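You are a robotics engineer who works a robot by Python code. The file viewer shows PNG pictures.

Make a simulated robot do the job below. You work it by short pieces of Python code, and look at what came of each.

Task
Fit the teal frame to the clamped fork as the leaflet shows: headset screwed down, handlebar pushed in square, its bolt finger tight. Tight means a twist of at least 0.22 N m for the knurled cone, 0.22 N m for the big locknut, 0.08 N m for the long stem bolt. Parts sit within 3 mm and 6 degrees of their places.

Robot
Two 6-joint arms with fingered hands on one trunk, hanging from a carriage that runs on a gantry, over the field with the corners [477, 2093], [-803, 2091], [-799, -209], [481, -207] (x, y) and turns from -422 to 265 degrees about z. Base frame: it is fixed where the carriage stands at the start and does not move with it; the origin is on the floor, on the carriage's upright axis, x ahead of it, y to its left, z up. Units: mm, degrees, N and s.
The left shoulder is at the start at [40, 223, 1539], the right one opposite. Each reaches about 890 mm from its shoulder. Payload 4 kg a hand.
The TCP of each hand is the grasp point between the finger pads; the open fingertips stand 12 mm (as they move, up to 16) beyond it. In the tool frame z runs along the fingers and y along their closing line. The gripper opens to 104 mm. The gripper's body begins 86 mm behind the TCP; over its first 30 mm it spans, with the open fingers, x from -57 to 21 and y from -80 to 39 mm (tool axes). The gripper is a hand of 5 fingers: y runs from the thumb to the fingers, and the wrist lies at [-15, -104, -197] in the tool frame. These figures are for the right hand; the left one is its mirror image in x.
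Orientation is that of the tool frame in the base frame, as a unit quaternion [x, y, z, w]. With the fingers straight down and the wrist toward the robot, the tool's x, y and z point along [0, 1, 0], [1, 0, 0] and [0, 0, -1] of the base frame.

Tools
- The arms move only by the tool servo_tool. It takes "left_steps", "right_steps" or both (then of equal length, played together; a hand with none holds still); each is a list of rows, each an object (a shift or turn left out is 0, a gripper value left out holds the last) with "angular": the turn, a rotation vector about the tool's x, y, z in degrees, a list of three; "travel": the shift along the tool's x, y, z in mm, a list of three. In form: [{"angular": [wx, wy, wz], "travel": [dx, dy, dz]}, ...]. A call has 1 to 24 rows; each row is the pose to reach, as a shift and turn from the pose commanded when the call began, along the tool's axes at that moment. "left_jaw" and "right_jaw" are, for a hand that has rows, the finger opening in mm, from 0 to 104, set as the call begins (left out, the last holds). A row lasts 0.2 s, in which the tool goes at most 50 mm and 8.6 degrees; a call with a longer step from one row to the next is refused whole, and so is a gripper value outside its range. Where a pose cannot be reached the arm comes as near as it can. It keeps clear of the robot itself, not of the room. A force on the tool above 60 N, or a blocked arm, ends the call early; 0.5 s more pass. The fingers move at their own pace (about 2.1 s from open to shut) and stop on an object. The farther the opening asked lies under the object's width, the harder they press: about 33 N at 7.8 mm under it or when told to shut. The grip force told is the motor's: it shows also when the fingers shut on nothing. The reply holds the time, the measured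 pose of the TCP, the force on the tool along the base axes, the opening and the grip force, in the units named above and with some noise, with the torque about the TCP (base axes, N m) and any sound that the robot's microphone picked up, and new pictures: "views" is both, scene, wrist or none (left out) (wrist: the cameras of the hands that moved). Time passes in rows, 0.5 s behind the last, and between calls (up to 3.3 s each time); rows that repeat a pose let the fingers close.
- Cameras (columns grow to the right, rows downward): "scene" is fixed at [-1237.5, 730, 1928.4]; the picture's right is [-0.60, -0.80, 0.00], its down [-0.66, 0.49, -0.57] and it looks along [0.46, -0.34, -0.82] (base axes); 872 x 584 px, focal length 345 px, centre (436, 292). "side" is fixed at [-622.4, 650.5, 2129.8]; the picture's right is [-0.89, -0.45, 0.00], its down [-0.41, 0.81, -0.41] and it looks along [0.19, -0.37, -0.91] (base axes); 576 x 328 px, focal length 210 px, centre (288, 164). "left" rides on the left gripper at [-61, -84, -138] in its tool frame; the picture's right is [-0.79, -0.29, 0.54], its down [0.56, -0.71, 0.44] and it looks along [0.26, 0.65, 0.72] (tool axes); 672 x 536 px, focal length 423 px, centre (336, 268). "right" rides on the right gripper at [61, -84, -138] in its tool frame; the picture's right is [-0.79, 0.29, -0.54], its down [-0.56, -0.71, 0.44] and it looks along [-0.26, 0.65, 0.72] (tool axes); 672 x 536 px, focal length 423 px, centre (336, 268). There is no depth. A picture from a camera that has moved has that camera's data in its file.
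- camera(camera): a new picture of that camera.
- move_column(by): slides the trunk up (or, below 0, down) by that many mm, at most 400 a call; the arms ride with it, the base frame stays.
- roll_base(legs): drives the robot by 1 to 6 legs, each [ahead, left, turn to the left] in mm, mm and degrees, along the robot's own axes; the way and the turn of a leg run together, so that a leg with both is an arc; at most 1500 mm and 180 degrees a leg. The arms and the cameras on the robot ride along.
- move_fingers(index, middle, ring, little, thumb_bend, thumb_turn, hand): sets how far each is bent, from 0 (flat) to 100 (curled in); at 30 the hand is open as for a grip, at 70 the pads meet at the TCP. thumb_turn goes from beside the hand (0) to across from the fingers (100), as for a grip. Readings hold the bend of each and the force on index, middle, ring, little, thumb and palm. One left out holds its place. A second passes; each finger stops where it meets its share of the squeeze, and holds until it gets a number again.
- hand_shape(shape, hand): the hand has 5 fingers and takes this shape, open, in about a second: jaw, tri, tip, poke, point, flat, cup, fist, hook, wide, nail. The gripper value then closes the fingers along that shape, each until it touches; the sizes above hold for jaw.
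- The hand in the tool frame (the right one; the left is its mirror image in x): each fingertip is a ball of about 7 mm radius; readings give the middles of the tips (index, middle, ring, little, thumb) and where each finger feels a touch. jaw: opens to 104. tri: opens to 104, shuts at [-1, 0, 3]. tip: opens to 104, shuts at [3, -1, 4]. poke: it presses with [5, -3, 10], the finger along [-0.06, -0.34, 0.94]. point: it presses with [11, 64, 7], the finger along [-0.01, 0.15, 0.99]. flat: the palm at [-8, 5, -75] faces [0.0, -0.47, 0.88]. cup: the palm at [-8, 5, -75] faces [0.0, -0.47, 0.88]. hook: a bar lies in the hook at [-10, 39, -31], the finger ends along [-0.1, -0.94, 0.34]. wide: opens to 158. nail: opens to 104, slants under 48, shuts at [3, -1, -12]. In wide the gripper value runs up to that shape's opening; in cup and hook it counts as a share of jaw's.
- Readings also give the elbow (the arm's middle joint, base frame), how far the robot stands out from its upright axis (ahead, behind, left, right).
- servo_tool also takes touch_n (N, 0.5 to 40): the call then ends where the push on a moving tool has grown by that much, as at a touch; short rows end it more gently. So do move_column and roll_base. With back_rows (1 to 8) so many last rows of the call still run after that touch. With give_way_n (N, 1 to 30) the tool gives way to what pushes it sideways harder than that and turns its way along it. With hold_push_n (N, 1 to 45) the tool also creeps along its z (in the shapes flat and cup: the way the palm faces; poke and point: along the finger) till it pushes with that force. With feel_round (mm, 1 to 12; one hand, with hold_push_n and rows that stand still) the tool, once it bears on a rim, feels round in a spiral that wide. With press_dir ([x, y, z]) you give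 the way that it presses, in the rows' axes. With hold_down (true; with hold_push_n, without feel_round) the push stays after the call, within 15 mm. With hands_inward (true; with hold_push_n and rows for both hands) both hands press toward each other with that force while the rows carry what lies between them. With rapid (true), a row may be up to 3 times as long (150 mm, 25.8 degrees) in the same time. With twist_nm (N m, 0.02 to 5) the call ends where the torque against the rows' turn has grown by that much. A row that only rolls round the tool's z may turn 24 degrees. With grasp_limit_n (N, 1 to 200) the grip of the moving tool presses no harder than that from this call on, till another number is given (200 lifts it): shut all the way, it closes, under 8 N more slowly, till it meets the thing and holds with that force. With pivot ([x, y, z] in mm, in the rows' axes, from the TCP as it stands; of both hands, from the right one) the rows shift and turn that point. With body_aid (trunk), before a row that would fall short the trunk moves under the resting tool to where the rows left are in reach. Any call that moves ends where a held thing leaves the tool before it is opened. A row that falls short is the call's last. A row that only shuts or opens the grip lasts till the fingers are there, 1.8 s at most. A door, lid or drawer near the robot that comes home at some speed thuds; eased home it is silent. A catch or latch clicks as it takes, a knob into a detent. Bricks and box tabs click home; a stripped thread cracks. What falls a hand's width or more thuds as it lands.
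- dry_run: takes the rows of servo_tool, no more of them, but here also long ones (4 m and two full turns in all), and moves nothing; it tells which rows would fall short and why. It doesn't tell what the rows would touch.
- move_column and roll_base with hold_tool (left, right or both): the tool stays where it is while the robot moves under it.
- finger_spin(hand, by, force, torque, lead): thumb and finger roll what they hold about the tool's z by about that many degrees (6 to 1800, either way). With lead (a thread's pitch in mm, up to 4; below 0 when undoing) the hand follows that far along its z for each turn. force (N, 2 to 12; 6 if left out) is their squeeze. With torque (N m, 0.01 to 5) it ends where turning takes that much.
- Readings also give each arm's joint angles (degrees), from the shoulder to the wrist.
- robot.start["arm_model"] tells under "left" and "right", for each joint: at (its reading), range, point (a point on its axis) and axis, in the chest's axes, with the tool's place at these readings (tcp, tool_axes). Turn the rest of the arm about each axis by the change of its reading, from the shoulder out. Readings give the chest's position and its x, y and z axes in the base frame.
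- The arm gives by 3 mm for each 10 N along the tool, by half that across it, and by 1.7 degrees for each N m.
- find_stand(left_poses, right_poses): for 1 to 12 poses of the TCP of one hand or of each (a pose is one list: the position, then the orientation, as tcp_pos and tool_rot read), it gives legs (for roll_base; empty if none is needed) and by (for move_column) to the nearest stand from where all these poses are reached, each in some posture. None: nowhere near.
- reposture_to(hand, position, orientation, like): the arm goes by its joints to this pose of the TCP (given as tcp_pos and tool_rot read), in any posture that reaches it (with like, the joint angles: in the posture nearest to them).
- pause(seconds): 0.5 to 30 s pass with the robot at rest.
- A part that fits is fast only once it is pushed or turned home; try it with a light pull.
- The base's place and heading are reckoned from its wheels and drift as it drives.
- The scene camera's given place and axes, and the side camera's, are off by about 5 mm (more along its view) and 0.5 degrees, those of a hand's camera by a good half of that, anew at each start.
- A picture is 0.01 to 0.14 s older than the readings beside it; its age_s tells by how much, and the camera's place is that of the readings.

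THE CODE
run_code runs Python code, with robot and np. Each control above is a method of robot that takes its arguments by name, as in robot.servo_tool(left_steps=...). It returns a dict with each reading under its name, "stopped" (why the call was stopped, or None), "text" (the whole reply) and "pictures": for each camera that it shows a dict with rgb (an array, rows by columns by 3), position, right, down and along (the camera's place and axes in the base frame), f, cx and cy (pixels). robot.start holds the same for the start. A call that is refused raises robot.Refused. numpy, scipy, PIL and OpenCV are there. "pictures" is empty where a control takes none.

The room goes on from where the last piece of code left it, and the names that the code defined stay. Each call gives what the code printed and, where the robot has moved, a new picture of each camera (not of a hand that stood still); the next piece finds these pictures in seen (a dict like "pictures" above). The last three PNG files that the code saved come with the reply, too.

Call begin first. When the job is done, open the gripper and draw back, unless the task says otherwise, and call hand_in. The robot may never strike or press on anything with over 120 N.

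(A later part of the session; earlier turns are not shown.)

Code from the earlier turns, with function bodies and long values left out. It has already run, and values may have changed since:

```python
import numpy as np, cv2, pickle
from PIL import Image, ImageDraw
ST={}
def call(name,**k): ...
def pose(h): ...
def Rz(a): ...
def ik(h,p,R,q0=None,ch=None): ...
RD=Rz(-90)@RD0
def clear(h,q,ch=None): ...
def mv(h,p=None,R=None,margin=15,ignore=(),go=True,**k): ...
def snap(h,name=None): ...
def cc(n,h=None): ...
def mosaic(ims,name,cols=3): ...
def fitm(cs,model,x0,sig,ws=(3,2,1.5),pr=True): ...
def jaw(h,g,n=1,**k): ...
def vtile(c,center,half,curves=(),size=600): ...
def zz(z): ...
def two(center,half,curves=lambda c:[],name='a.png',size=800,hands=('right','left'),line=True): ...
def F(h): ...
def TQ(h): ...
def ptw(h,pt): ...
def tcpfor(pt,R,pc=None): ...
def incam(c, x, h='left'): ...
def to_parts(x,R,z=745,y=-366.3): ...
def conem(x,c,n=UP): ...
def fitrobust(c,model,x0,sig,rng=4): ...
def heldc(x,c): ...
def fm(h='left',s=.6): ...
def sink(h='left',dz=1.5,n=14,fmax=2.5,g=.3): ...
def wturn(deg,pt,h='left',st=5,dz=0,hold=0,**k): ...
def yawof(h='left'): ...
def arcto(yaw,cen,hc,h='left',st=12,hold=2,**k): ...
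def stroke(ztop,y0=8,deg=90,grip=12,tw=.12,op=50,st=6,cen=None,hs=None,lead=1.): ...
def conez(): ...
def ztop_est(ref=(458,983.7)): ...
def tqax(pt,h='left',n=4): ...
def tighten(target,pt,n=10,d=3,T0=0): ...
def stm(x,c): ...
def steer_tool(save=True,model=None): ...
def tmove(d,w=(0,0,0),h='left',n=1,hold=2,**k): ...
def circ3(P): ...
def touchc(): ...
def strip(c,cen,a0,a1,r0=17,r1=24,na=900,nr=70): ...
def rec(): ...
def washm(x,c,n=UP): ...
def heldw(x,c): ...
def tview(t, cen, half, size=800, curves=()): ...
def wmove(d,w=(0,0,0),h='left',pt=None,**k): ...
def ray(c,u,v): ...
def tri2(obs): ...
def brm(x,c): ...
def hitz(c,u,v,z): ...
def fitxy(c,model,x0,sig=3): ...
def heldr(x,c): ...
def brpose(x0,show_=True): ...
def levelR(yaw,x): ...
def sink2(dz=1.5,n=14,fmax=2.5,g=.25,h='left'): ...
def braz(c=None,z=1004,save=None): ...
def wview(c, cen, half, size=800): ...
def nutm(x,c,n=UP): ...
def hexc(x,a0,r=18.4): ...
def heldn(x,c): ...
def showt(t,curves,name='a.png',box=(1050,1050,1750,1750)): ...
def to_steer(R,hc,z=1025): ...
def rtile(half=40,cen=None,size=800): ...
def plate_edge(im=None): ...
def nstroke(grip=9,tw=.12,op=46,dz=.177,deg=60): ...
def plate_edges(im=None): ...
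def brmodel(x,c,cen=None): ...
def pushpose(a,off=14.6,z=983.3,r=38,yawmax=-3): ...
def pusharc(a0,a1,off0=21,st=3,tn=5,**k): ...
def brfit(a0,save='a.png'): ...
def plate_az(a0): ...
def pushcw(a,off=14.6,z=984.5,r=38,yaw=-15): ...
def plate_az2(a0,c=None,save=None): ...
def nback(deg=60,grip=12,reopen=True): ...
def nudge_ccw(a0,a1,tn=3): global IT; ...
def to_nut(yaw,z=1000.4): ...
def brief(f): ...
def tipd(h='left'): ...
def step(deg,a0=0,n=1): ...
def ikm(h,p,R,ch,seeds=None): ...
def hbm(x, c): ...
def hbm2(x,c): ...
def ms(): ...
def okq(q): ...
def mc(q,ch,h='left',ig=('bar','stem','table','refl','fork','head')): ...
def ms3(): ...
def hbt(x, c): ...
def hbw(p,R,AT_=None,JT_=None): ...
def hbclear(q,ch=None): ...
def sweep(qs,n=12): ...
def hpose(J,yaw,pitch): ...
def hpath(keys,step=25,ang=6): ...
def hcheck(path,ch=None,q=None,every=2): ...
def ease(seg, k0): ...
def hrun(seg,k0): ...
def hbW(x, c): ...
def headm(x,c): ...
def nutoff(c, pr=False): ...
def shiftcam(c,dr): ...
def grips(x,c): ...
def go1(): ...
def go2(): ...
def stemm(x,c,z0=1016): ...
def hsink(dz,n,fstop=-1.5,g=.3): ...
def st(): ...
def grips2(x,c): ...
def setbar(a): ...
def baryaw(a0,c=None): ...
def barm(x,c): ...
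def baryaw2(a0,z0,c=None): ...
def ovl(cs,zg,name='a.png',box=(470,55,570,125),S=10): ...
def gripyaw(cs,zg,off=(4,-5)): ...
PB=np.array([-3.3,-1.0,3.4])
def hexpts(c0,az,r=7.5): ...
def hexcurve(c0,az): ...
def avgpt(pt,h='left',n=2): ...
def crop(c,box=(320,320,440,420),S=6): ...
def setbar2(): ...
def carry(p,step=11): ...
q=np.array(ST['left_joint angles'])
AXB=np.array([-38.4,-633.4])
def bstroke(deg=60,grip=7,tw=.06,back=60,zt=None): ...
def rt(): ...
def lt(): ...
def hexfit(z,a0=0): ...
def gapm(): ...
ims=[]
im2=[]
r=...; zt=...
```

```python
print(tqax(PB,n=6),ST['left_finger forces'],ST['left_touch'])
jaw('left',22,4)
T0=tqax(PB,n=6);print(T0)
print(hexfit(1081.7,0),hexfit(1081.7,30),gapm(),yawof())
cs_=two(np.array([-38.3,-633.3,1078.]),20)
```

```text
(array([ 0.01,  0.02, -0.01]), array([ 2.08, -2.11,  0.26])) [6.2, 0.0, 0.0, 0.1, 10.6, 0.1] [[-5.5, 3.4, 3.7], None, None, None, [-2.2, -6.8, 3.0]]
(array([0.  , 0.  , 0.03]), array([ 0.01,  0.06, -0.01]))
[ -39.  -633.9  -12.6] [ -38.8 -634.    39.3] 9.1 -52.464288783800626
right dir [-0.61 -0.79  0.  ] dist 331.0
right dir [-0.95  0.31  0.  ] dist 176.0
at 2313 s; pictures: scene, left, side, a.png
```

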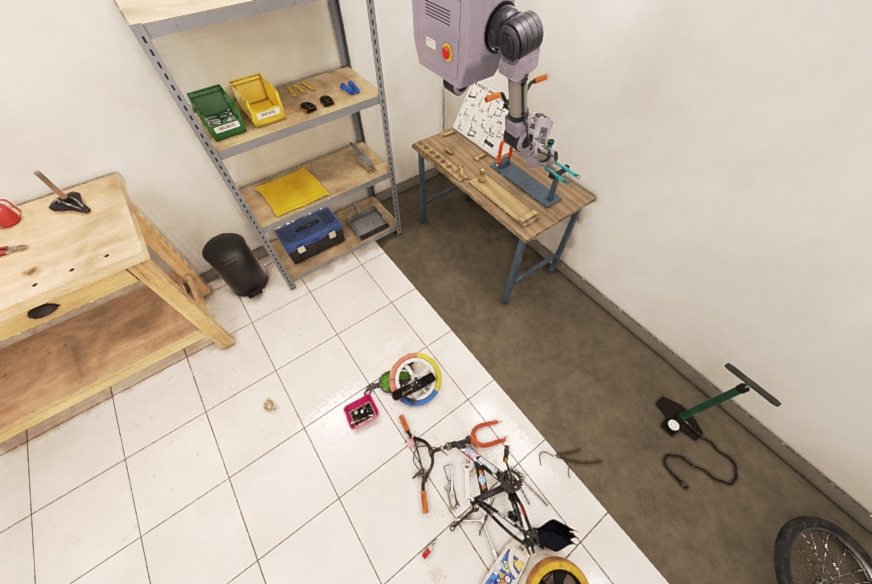

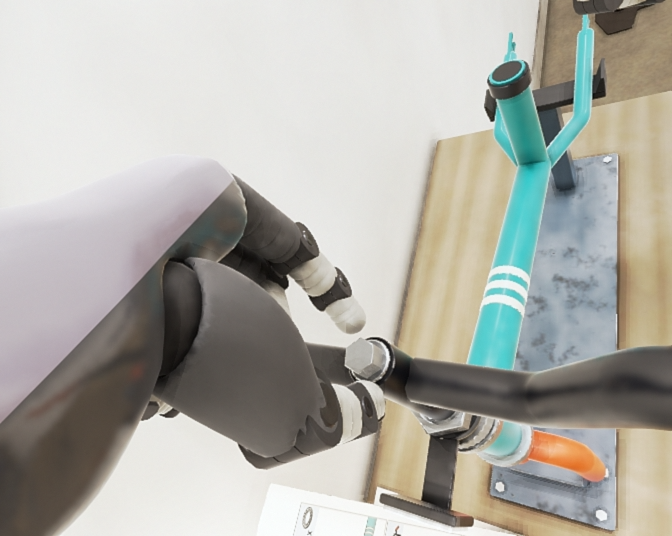

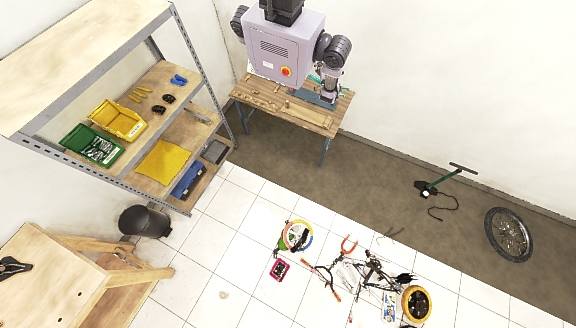

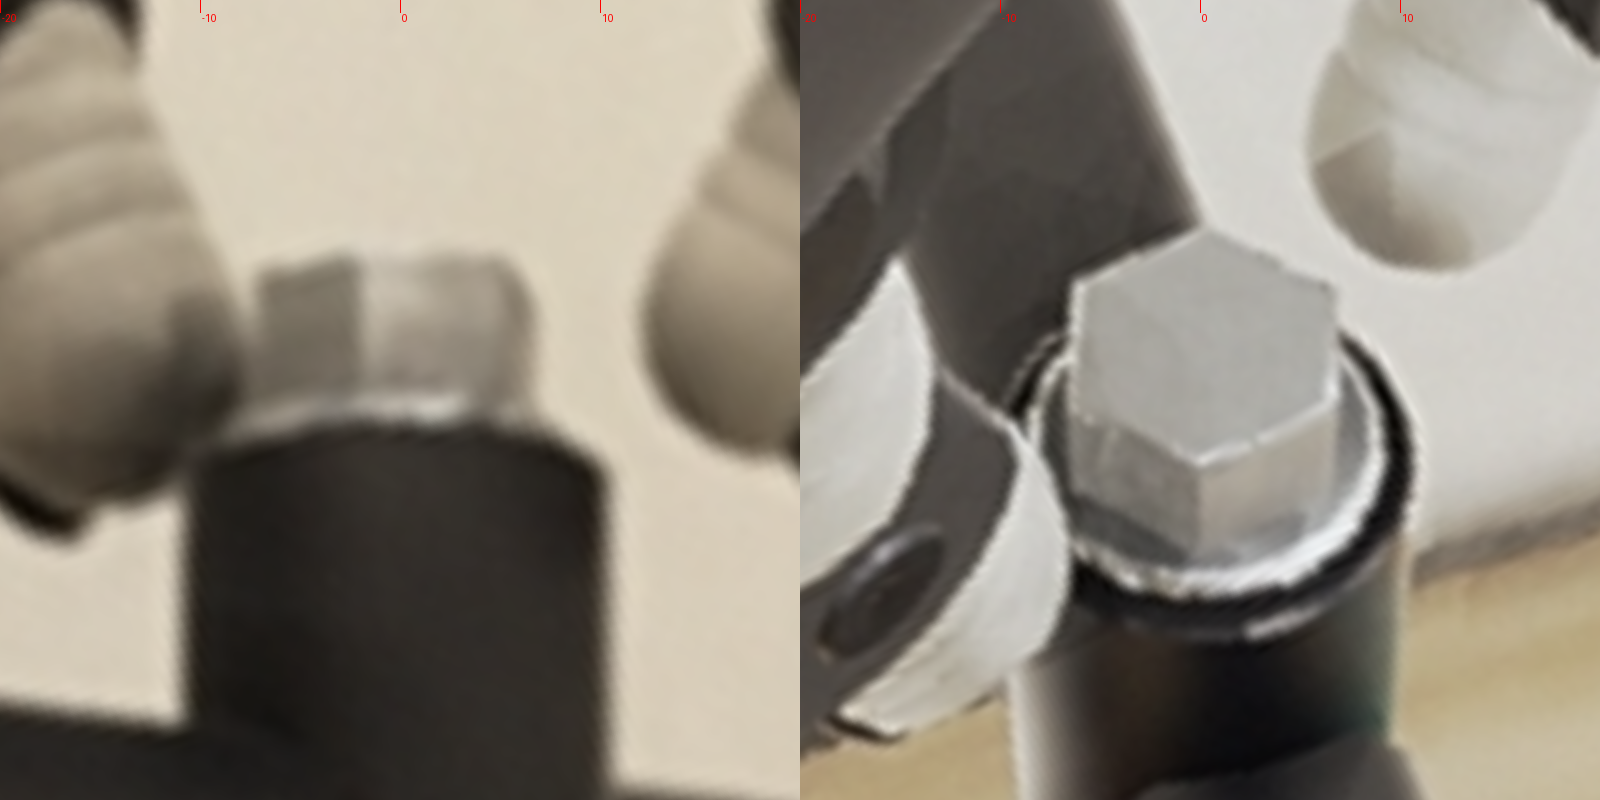

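```python
import cv2
def hexaz(z,c=None,save=None):
    c=c or cc(snap('left'));S=8;N=200
    xs=-38.4+(np.arange(N)-N/2)/S;ys=-633.3+(np.arange(N)-N/2)/S;X,Y=np.meshgrid(xs,ys)
    P=np.stack([X,Y,np.full_like(X,z)],-1)-c['position'];d=P@c['along']
    u=c['cx']+c['f']*(P@c['right'])/d;v=c['cy']+c['f']*(P@c['down'])/d
    g=cv2.remap(np.array(c['rgb'],np.float32).mean(2),(u-.5).astype(np.float32),(v-.5).astype(np.float32),cv2.INTER_CUBIC)
    g=cv2.GaussianBlur(g,(0,0),1.5);gy,gx=np.gradient(g);best=(-1,)
    for a in np.arange(0,60,1.):
        tot=np.zeros((41,41))
        for k in range(6):
            t=np.radians(a+60*k);n=np.array([np.cos(t),np.sin(t)]);e=np.array([-n[1],n[0]])
            gn=np.sqrt(np.abs(gx*n[0]+gy*n[1]))
            for s in np.linspace(-3,3,9):
                q=(n*6.4+e*s)*S+N/2;i,j=int(round(q[1])),int(round(q[0]));tot+=gn[i-20:i+21,j-20:j+21]
        i,j=np.unravel_index(tot.argmax(),tot.shape)
        if tot[i,j]>best[0]:best=(tot[i,j],a,-38.4+(j-20)/S,-633.3+(i-20)/S)
    return best[1],round(best[2],1),round(best[3],1)
print(hexaz(1082.3))
def aim(az,zt,lead=0):
    y=(az-75.7-lead+44)%60-44
    p=ptw('left',PB);d=np.r_[np.clip((AXB-p[:2])*.5,-.8,.8),np.clip((zt-p[2])*.5,-.8,.8)];dl=pose('left')[1].T@d
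    deg=yawof()-y;n=max(2,int(np.ceil(abs(deg)/10)));rows=[{'angular':[0,0,deg*(i+1)/n],'travel':[float(v) for v in dl*(i+1)/n]} for i in range(n)]
    call('servo_tool',left_steps=rows+[rows[-1]],pivot=[float(v) for v in PB]);return y
def bst2(grip=9,tw=.09,deg=45,zt=1081.0,ztop=1082.2):
    az=hexaz(ztop)[0];y=aim(az,zt);az=hexaz(ztop)[0]
    jaw('left',3,7,grasp_limit_n=grip);T0,f0=tqax(PB,n=2);g=ST['left_finger_gap']
    print('az',az,'yaw',round(y),'F',f0.round(1),'Tz',T0[2].round(3),'gap',g,end=' | ')
    y0=yawof();r=wturn(deg,PB,st=3,dz=1.25*deg/360,twist_nm=tw,hold=1);T1,f1=tqax(PB,n=4);y1=yawof();g=ST['left_finger_gap']
    jaw('left',22,1);call('pause',seconds=.5);a2=hexaz(ztop)[0]
    print('     Tz',T1[2].round(3),'gap',g,'hand turned',round(y0-y1,1),'bolt turned',round((az-a2+5)%60-5,1),'h',gapm())
    return r,T1[2]
for i in range(3):
    r,t=bst2()
    if r['stopped'] or t>.05:break
```

```text
(np.float64(42.0), np.float64(-38.4), np.float64(-633.3))
az 41.0 yaw -34 F [0.3 0.4 0.4] Tz 0.027 gap 11.5 | yaw -78.6 c [ -38.6 -630.2 1082. ] F [0.  3.1 1.5] T [ 0.04  0.01 -0.01] [9.2, 0.1, 0.0, 0.0, 6.5, 0.0] None None
     Tz -0.052 gap 11.4 hand turned 44.8 bolt turned 5.0 h 10.0
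az 38.0 yaw -41 F [1.4 1.8 1.5] Tz 0.047 gap 9.2 | yaw -85.4 c [ -38.3 -637.8 1081.8] F [ 1.8 -6.8 -0.2] T [-0.04  0.01  0.05] [8.7, 0.0, 0.0, 0.0, 9.3, 0.0] None None
     Tz 0.073 gap 9.7 hand turned 45.2 bolt turned -2.0 h 10.1
at 2339 s; pictures: scene, left, side
```

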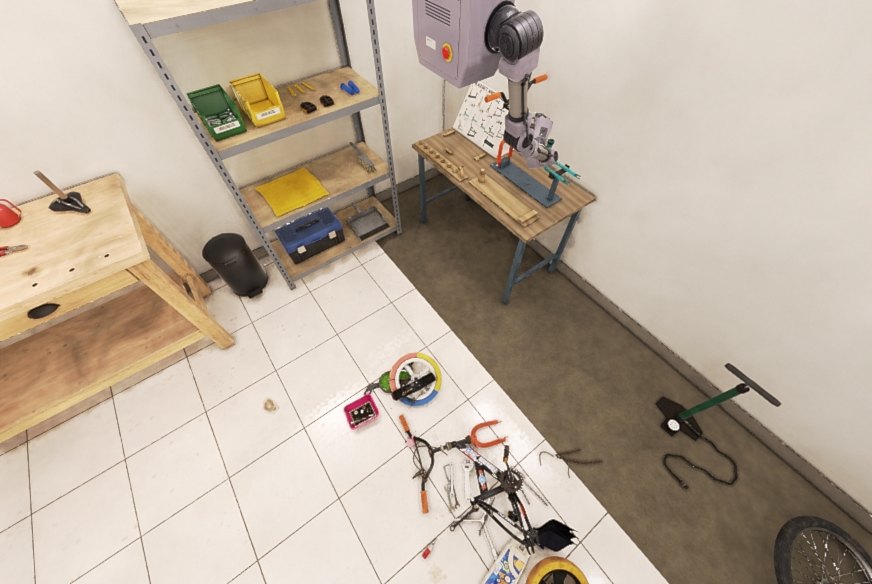

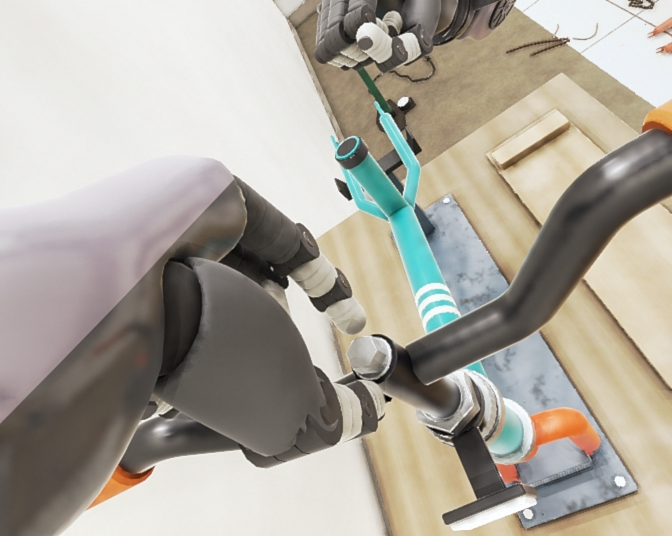

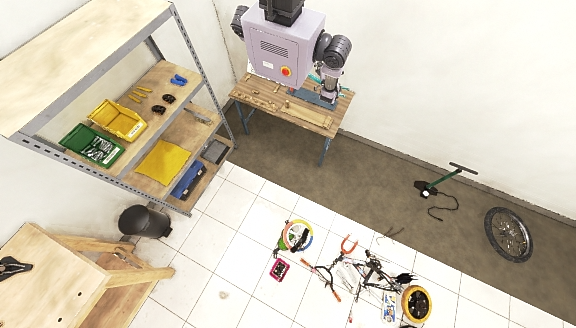

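```python
def tqb(n=6):
    T=[];Fs=[]
    for i in range(n):
        call('pause',seconds=.5);p,R=pose('left');f=np.array(ST['left_mean force']);T.append(np.array(TQ('left'))+np.cross((p-np.r_[AXB,1081])/1000,f));Fs.append(f)
    T=np.array(T);return T[:,2].mean().round(3),T[:,2].std().round(3),np.mean(Fs,0).round(1)
az=hexaz(1082.3);print(az)
y=(az[0]-75.7+44)%60-44;print(y)
R=Rz(y+6)@RD
arcto(y+6,[AXB[0],AXB[1],1082.0],PB,st=8)
print(avgpt(PB),hexaz(1082.3),yawof(),tqb(8))
```

```text
(np.float64(39.0), np.float64(-39.4), np.float64(-633.0))
-36.7
[ -36.32 -631.87 1081.22] (np.float64(41.0), np.float64(-38.3), np.float64(-634.3)) -30.961841561258105 (np.float64(0.01), np.float64(0.017), array([ 0. , -0.1,  0.1]))
at 2346 s; pictures: scene, left, side
```

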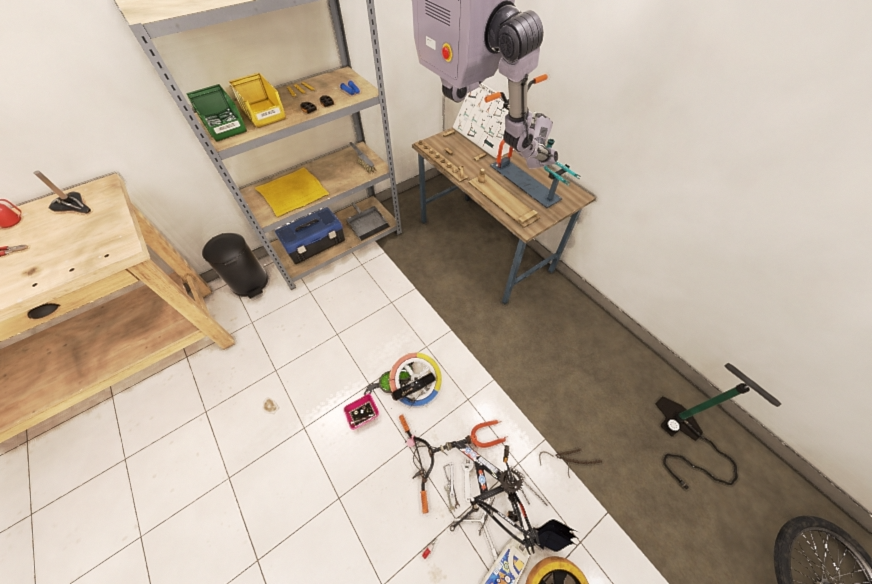

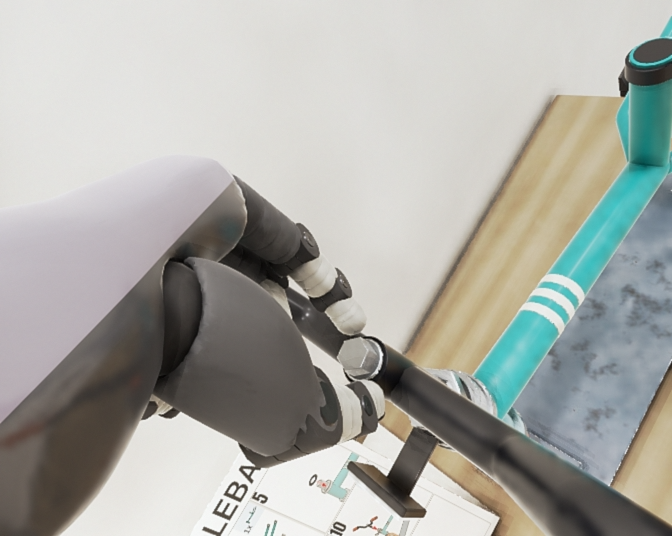

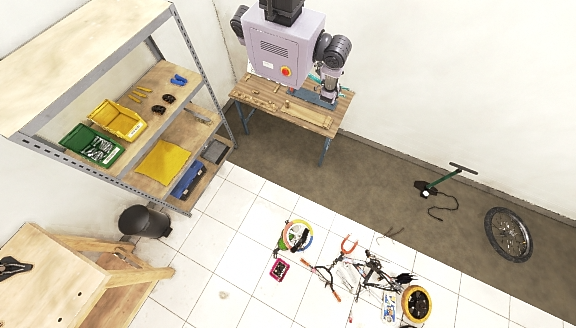

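```python
def center(z,tol=.7,n=5):
    for i in range(n):
        h=hexaz(1082.3);d=np.array([(h[1]+AXB[0])/2,(h[2]+AXB[1])/2,z])-avgpt(PB,n=1)
        if np.abs(d).max()<tol:break
        wmove(d*.6,n=1,hold=1)
    print('centre err',d.round(1),h)
center(1081.8)
jaw('left',0,8,grasp_limit_n=18);print(tqb(4),ST['left_finger forces'],ST['left_finger_gap'],ST['left_touch'],ST['left_fingertips'][0],ST['left_fingertips'][4],ptw('left',PB))
cs_=two(np.array([-38.3,-633.3,1078.]),20)
```

```text
centre err [-0.6 -1.8 -1.4] (np.float64(37.0), np.float64(-38.3), np.float64(-633.6))
(np.float64(0.013), np.float64(0.01), array([0.1, 1.1, 0.4])) [10.8, 0.0, 0.0, 0.1, 11.5, 0.0] 9.2 [[-5.1, 4.1, 4.9], None, None, None, [-0.9, -8.2, 2.9]] [-6.6, 8.1, 3.8] [-0.4, -12.7, 3.3] [ -38.52 -634.12 1081.52]
right dir [-0.61 -0.79  0.  ] dist 331.0
right dir [-1.   -0.07  0.  ] dist 178.0
at 2356 s; pictures: scene, left, side, a.png
```

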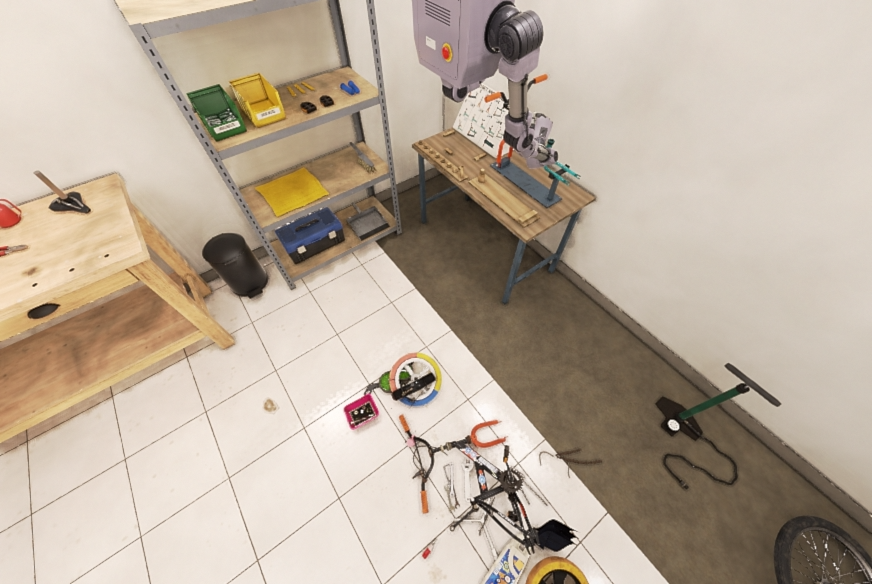

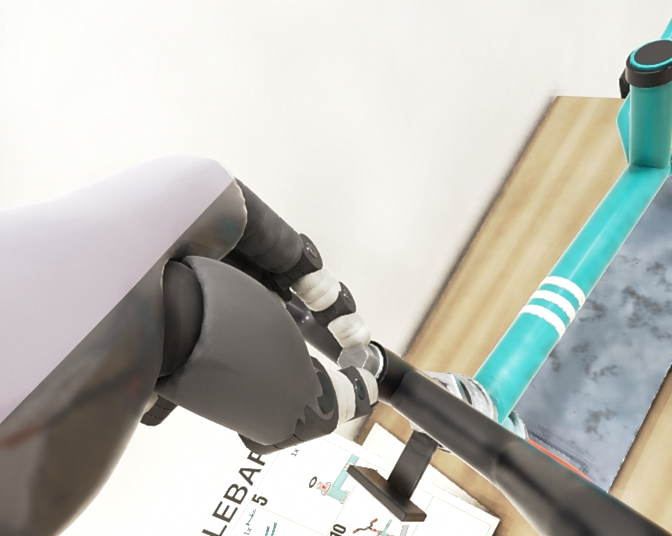

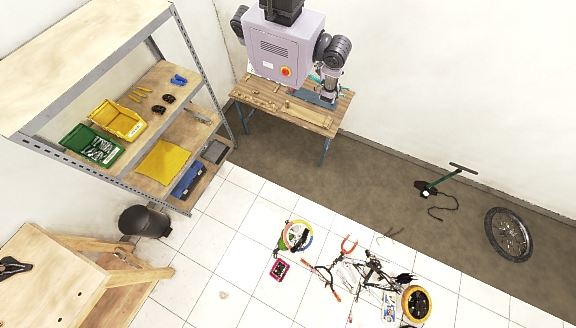

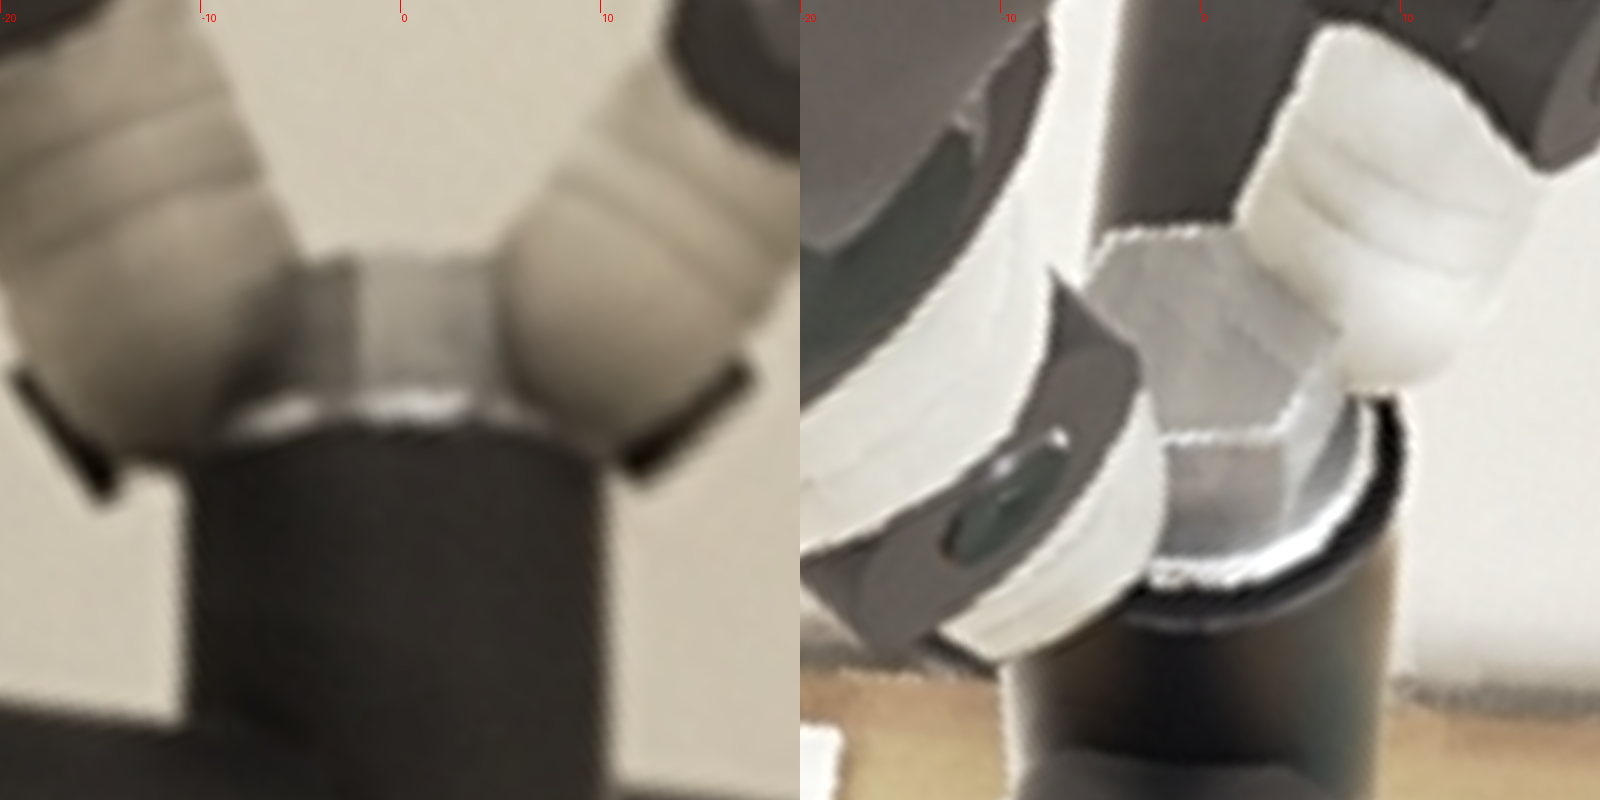

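```python
def strip():
    return vtile(cc(snap('right')),np.array([-38.3,-633.3,1078.]),15,[],300)
jaw('left',0,8,grasp_limit_n=26);print(tqb(4),ST['left_finger forces'],ST['left_finger_gap'],ST['left_touch'],ST['left_gripper_force'])
ims=[strip()]
for i in range(5):
    r=wturn(4,PB,st=2,dz=0,hold=1);t=tqb(4);print('    ',t,ST['left_finger_gap'],ST['left_touch'][0],ST['left_touch'][4]);ims.append(strip())
    if t[0]>.13 or r.get('heard'):break
mosaic(ims,'a.png',cols=6)
```

```text
(np.float64(0.024), np.float64(0.007), array([0.1, 1.8, 0.5])) [17.9, 0.0, 0.0, 0.0, 18.6, 0.0] 7.8 [[-4.6, 5.9, 4.4], None, None, None, [-0.6, -8.5, 3.5]] 19.2
yaw -34.4 c [ -38.3 -634.2 1081.6] F [ 1.5  0.5 -0.5] T [-0.04  0.03  0.05] [21.7, 0.0, 0.1, 0.0, 21.6, 0.1] None None
     (np.float64(0.069), np.float64(0.02), array([1.4, 1.7, 0.4])) 6.4 [-4.9, 4.6, 4.6] [-1.3, -8.4, 3.6]
yaw -38.6 c [ -37.9 -634.3 1081.7] F [0.  0.  0.9] T [-0.07  0.04  0.06] [26.8, 0.0, 0.0, 0.0, 25.3, 0.0] None None
     (np.float64(0.096), np.float64(0.033), array([0.1, 0.4, 0.5])) 6.3 [-5.1, 4.3, 5.0] [-1.3, -8.1, 2.5]
yaw -42.5 c [ -38.  -634.1 1081.7] F [-0.1  0.5  0.2] T [-0.01  0.    0.14] [26.4, 0.1, 0.1, 0.0, 25.0, 0.1] None None
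     (np.float64(0.123), np.float64(0.004), array([-0. ,  0.2,  0.1])) 6.3 [-6.3, 5.0, 5.3] [-0.8, -8.0, 2.7]
yaw -46.4 c [ -38.1 -634.4 1081.5] F [0.4 1.8 2.6] T [-0.05  0.01  0.16] [26.9, 0.0, 0.1, 0.0, 25.9, 0.0] None None
     (np.float64(0.156), np.float64(0.019), array([0.7, 2. , 2.6])) 6.3 [-6.9, 5.2, 5.0] [-1.3, -8.4, 3.0]
at 2371 s; pictures: scene, left, side, a.png
```

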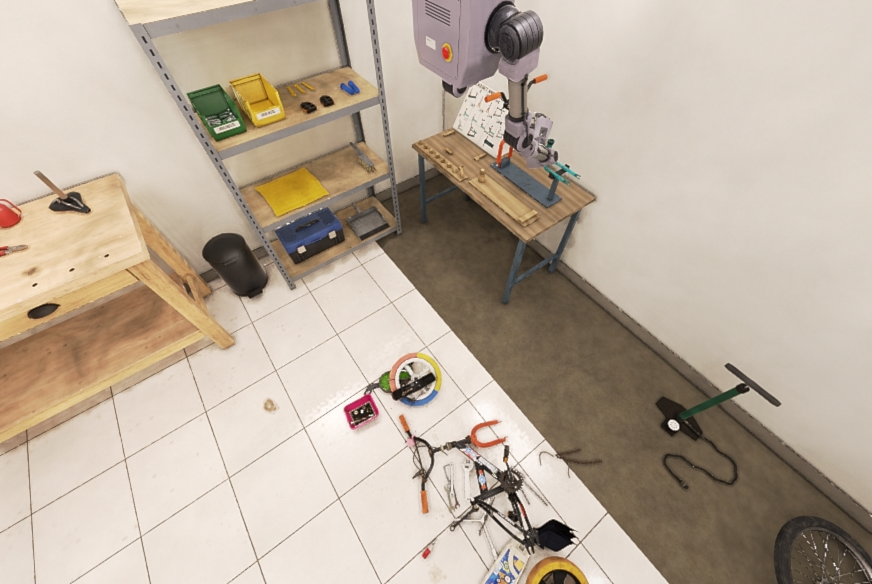

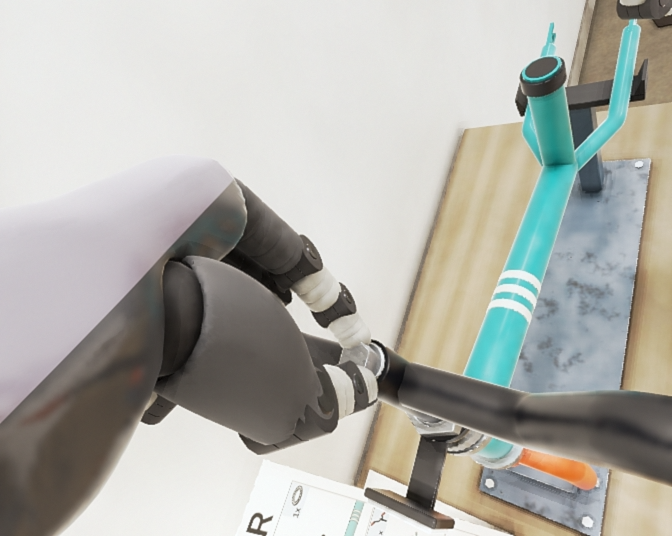

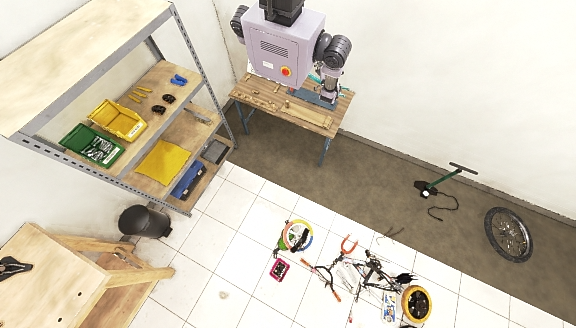

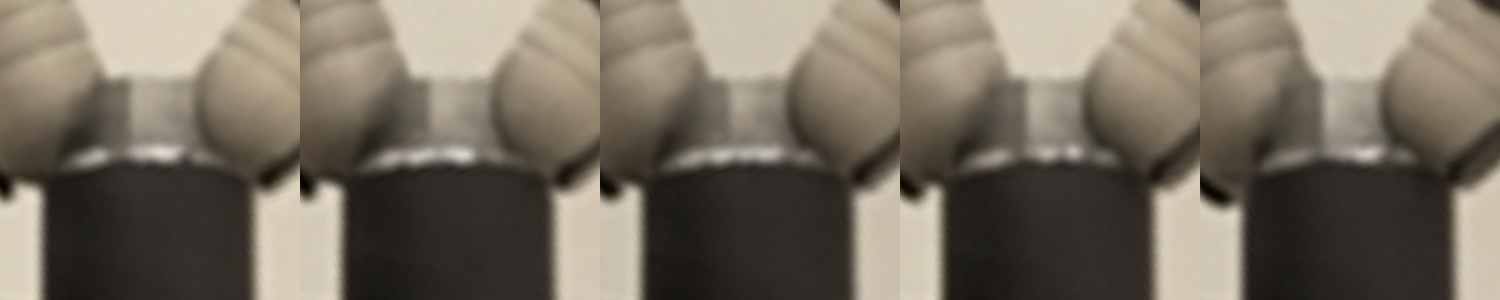

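```python
print(tqb(8))
r=jaw('left',22,6);print(r.get('heard'),tqb(8),hexaz(1082.3),gapm())
ims=[ims[0],ims[-1],strip()];mosaic([i.resize((600,600),Image.BICUBIC) for i in ims],'a.png')
```

```text
(np.float64(0.163), np.float64(0.008), array([0.4, 2.1, 2.6]))
None (np.float64(-0.001), np.float64(0.024), array([ 0. ,  0. , -0.1])) (np.float64(31.0), np.float64(-37.3), np.float64(-634.3)) 6.8
at 2381 s; pictures: scene, left, side, a.png
```

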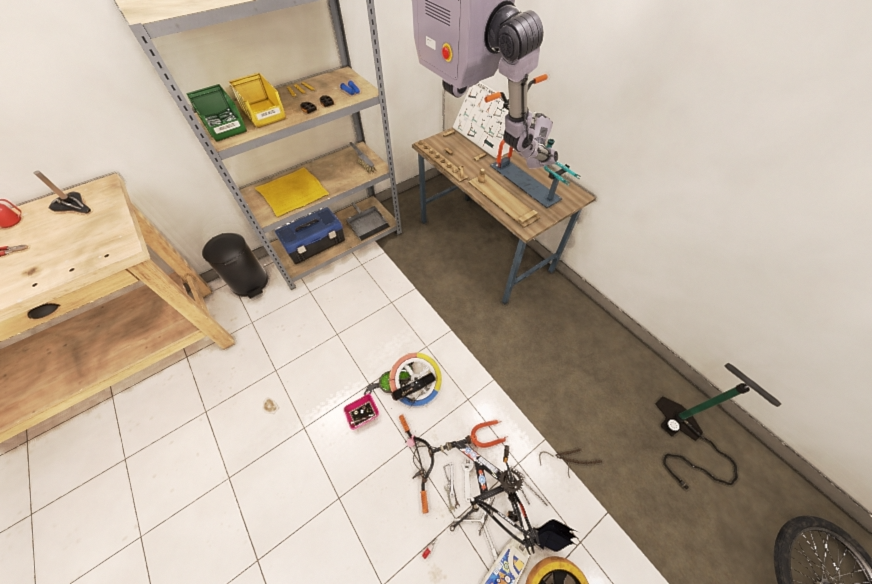

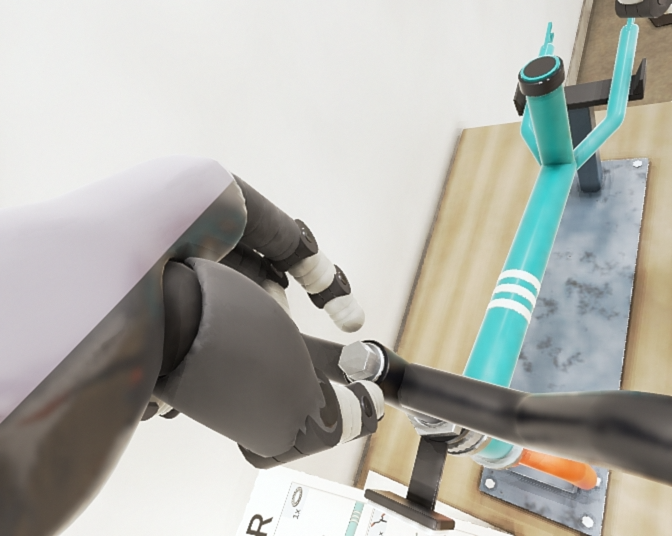

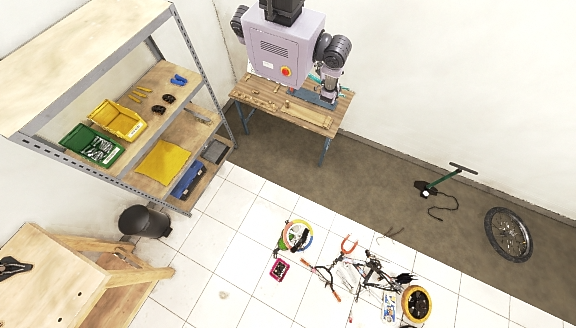

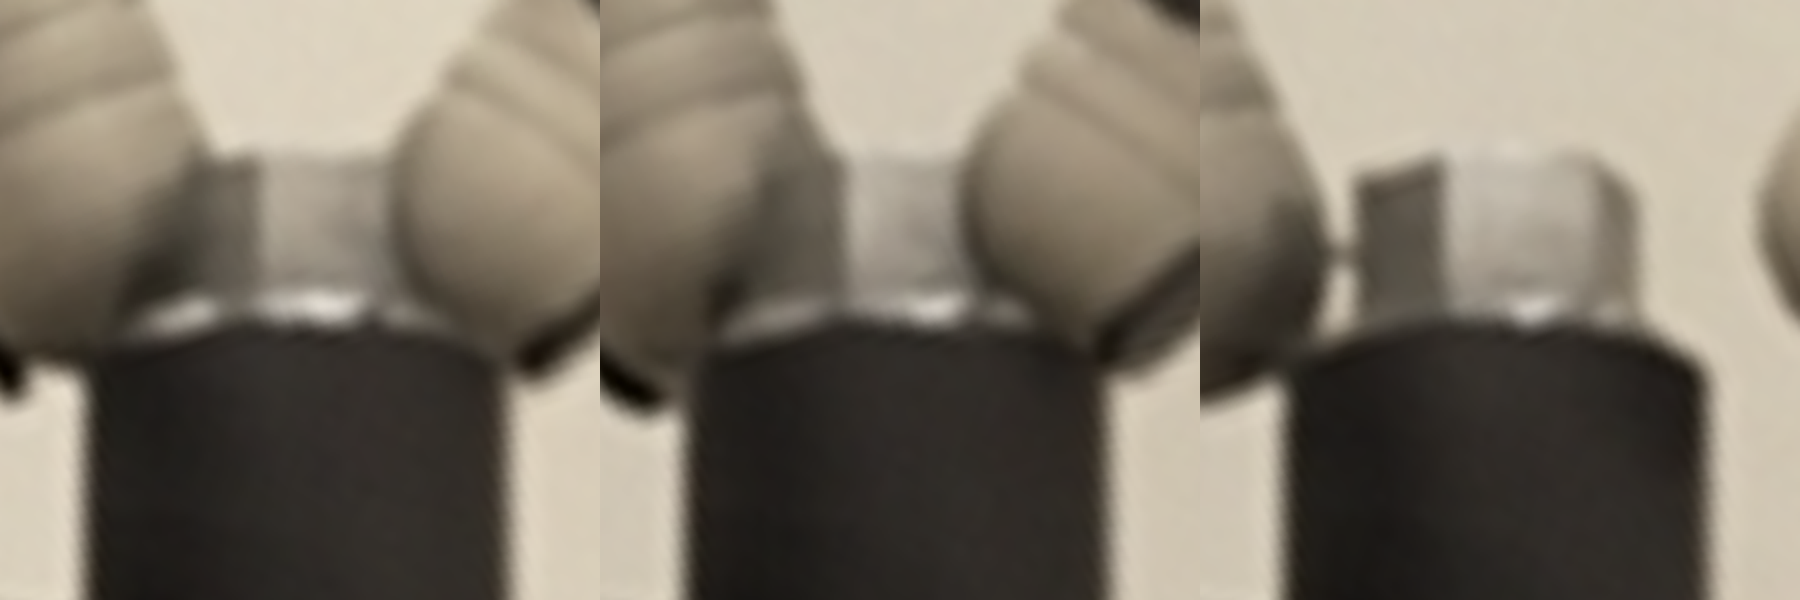

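```python
wturn(-7,PB,st=4,hold=1)
center(1082.8,tol=.6,n=7)
jaw('left',0,8,grasp_limit_n=26);call('pause',seconds=4);print(tqb(4),ST['left_finger forces'],ST['left_finger_gap'],ST['left_touch'],ptw('left',PB))
ims=[strip()]
for i in range(6):
    r=wturn(3,PB,st=1.5,dz=0,hold=1);t=tqb(5);print('    ',t,ST['left_finger_gap'],ST['left_touch'][0],ST['left_touch'][4]);ims.append(strip())
    if t[0]>.125 or r.get('heard') or ST['left_finger_gap']<3:break
mosaic([i.resize((450,450),Image.BICUBIC) for i in ims],'a.png',cols=4)
```

```text
yaw -39.6 c [ -38.9 -633.7 1081.2] F [-0.3 -0.2 -0.6] T [0.03 0.   0.01] [0.0, 0.1, 0.1, 0.0, 0.0, 0.0] None None
centre err [-0.6  0.9  0.5] (np.float64(34.0), np.float64(-38.2), np.float64(-633.3))
(np.float64(0.008), np.float64(0.008), array([ 0.1, -0.1,  0.5])) [10.6, 0.0, 0.2, 0.0, 10.8, 0.0] 9.7 [[-5.5, 3.6, 4.6], None, None, None, [-0.5, -7.5, 3.4]] [ -39.71 -633.1  1084.23]
yaw -42.8 c [ -39.6 -634.2 1082.2] F [-0.1  0.3  0. ] T [-0.02  0.04  0.04] [13.6, 0.0, 0.0, 0.0, 13.9, 0.0] None None
     (np.float64(0.039), np.float64(0.028), array([0.3, 0.3, 0.2])) 10.3 [-5.8, 4.7, 2.2] [-0.7, -8.1, 2.1]
yaw -45.6 c [ -39.8 -634.  1082.1] F [-1.1  0.7  1.5] T [0.   0.01 0.1 ] [19.6, 0.1, 0.1, 0.0, 19.1, 0.0] None None
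     (np.float64(0.125), np.float64(0.013), array([-1. ,  0.8,  0.9])) 8.4 [-6.2, 5.2, 3.9] [0.2, -8.3, 2.9]
yaw -48.3 c [ -38.4 -632.8 1084.1] F [-0.3 -0.1  0.5] T [-0.04  0.03  0.14] [22.9, 0.0, 0.0, 0.0, 22.7, 0.0] None None
     (np.float64(0.128), np.float64(0.021), array([ 1.3, -0.8,  0.3])) 8.4 [-6.3, 4.9, 4.3] [0.0, -8.0, 1.9]
at 2408 s; pictures: scene, left, side, a.png
```

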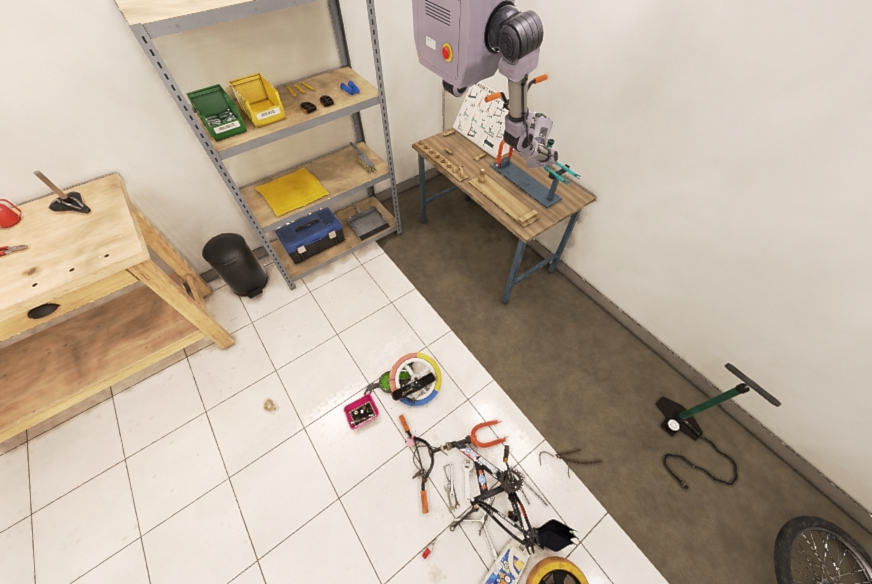

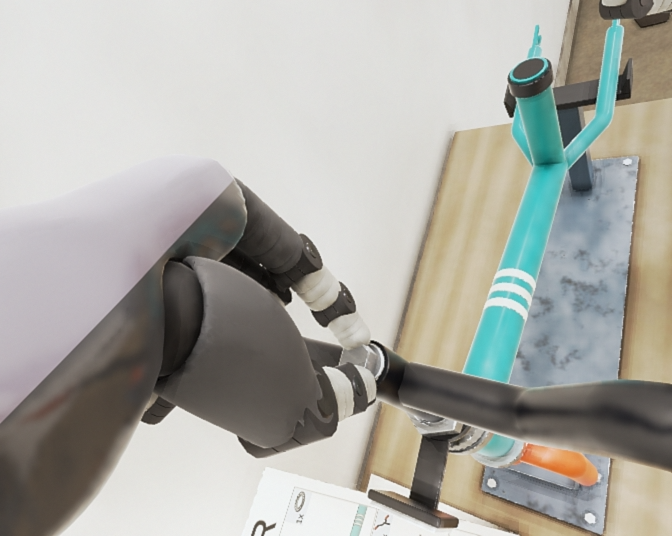

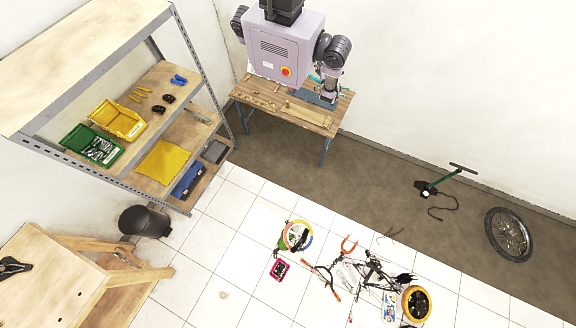

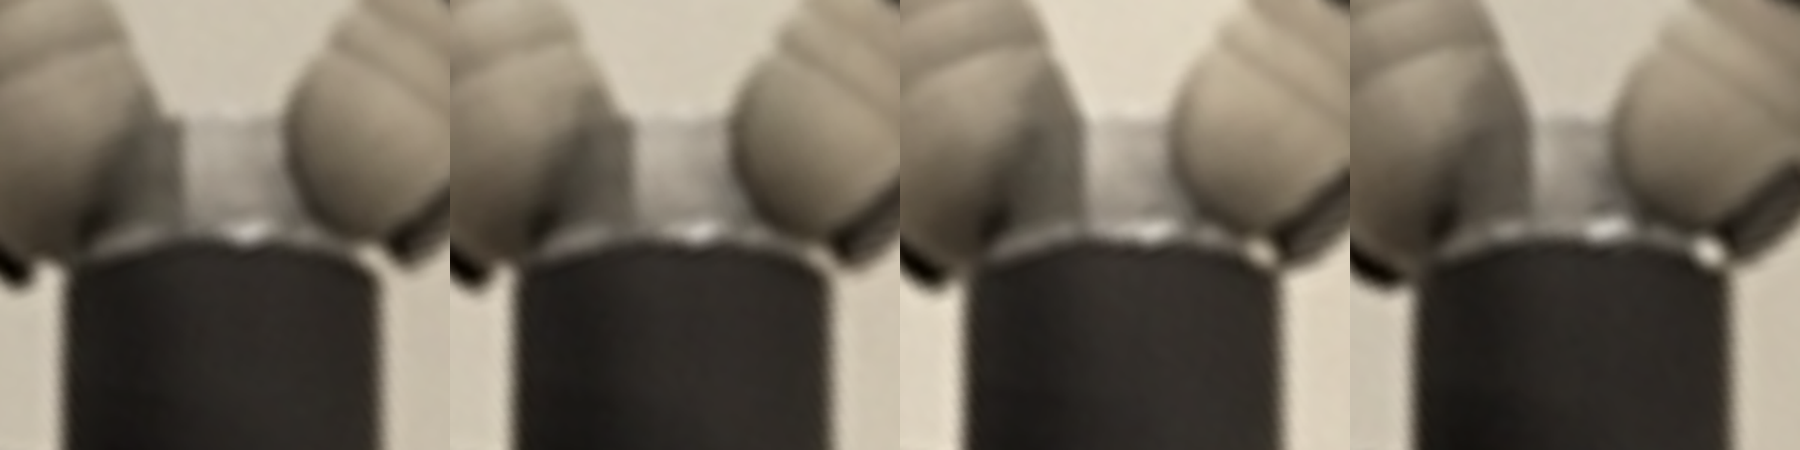

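```python
r=jaw('left',30,6,grasp_limit_n=200);print(r.get('heard'),fm())
r=wmove([0,0,40],n=5,touch_n=3,hold=1);print(r.get('heard'),fm(),pose('left')[0])
mv('left',np.array([60,-600,1190.]),Rz(-60)@RD,margin=15);call('pause',seconds=.6)
c=cc(snap('right'));print(baryaw2(0,0,c),gripyaw(robot.camera(camera='scene')['pictures']['scene'],1100),gapm())
cl=cc(snap('left'))
mosaic([vtile(c,zz(1040),60,[],800),vtile(cl,zz(1010),90,[],800)],'a.png')
```

```text
None [ 0.   -0.24  0.02]
None [ 0.1  -0.13 -0.01] [ -36.5 -635.8 1125.4]
[-0.9  0.3  1.4] (np.float64(-1.1), np.float64(319.0), array([ 3.8, -4.3])) 6.8
at 2416 s; pictures: scene, left, side, a.png
```

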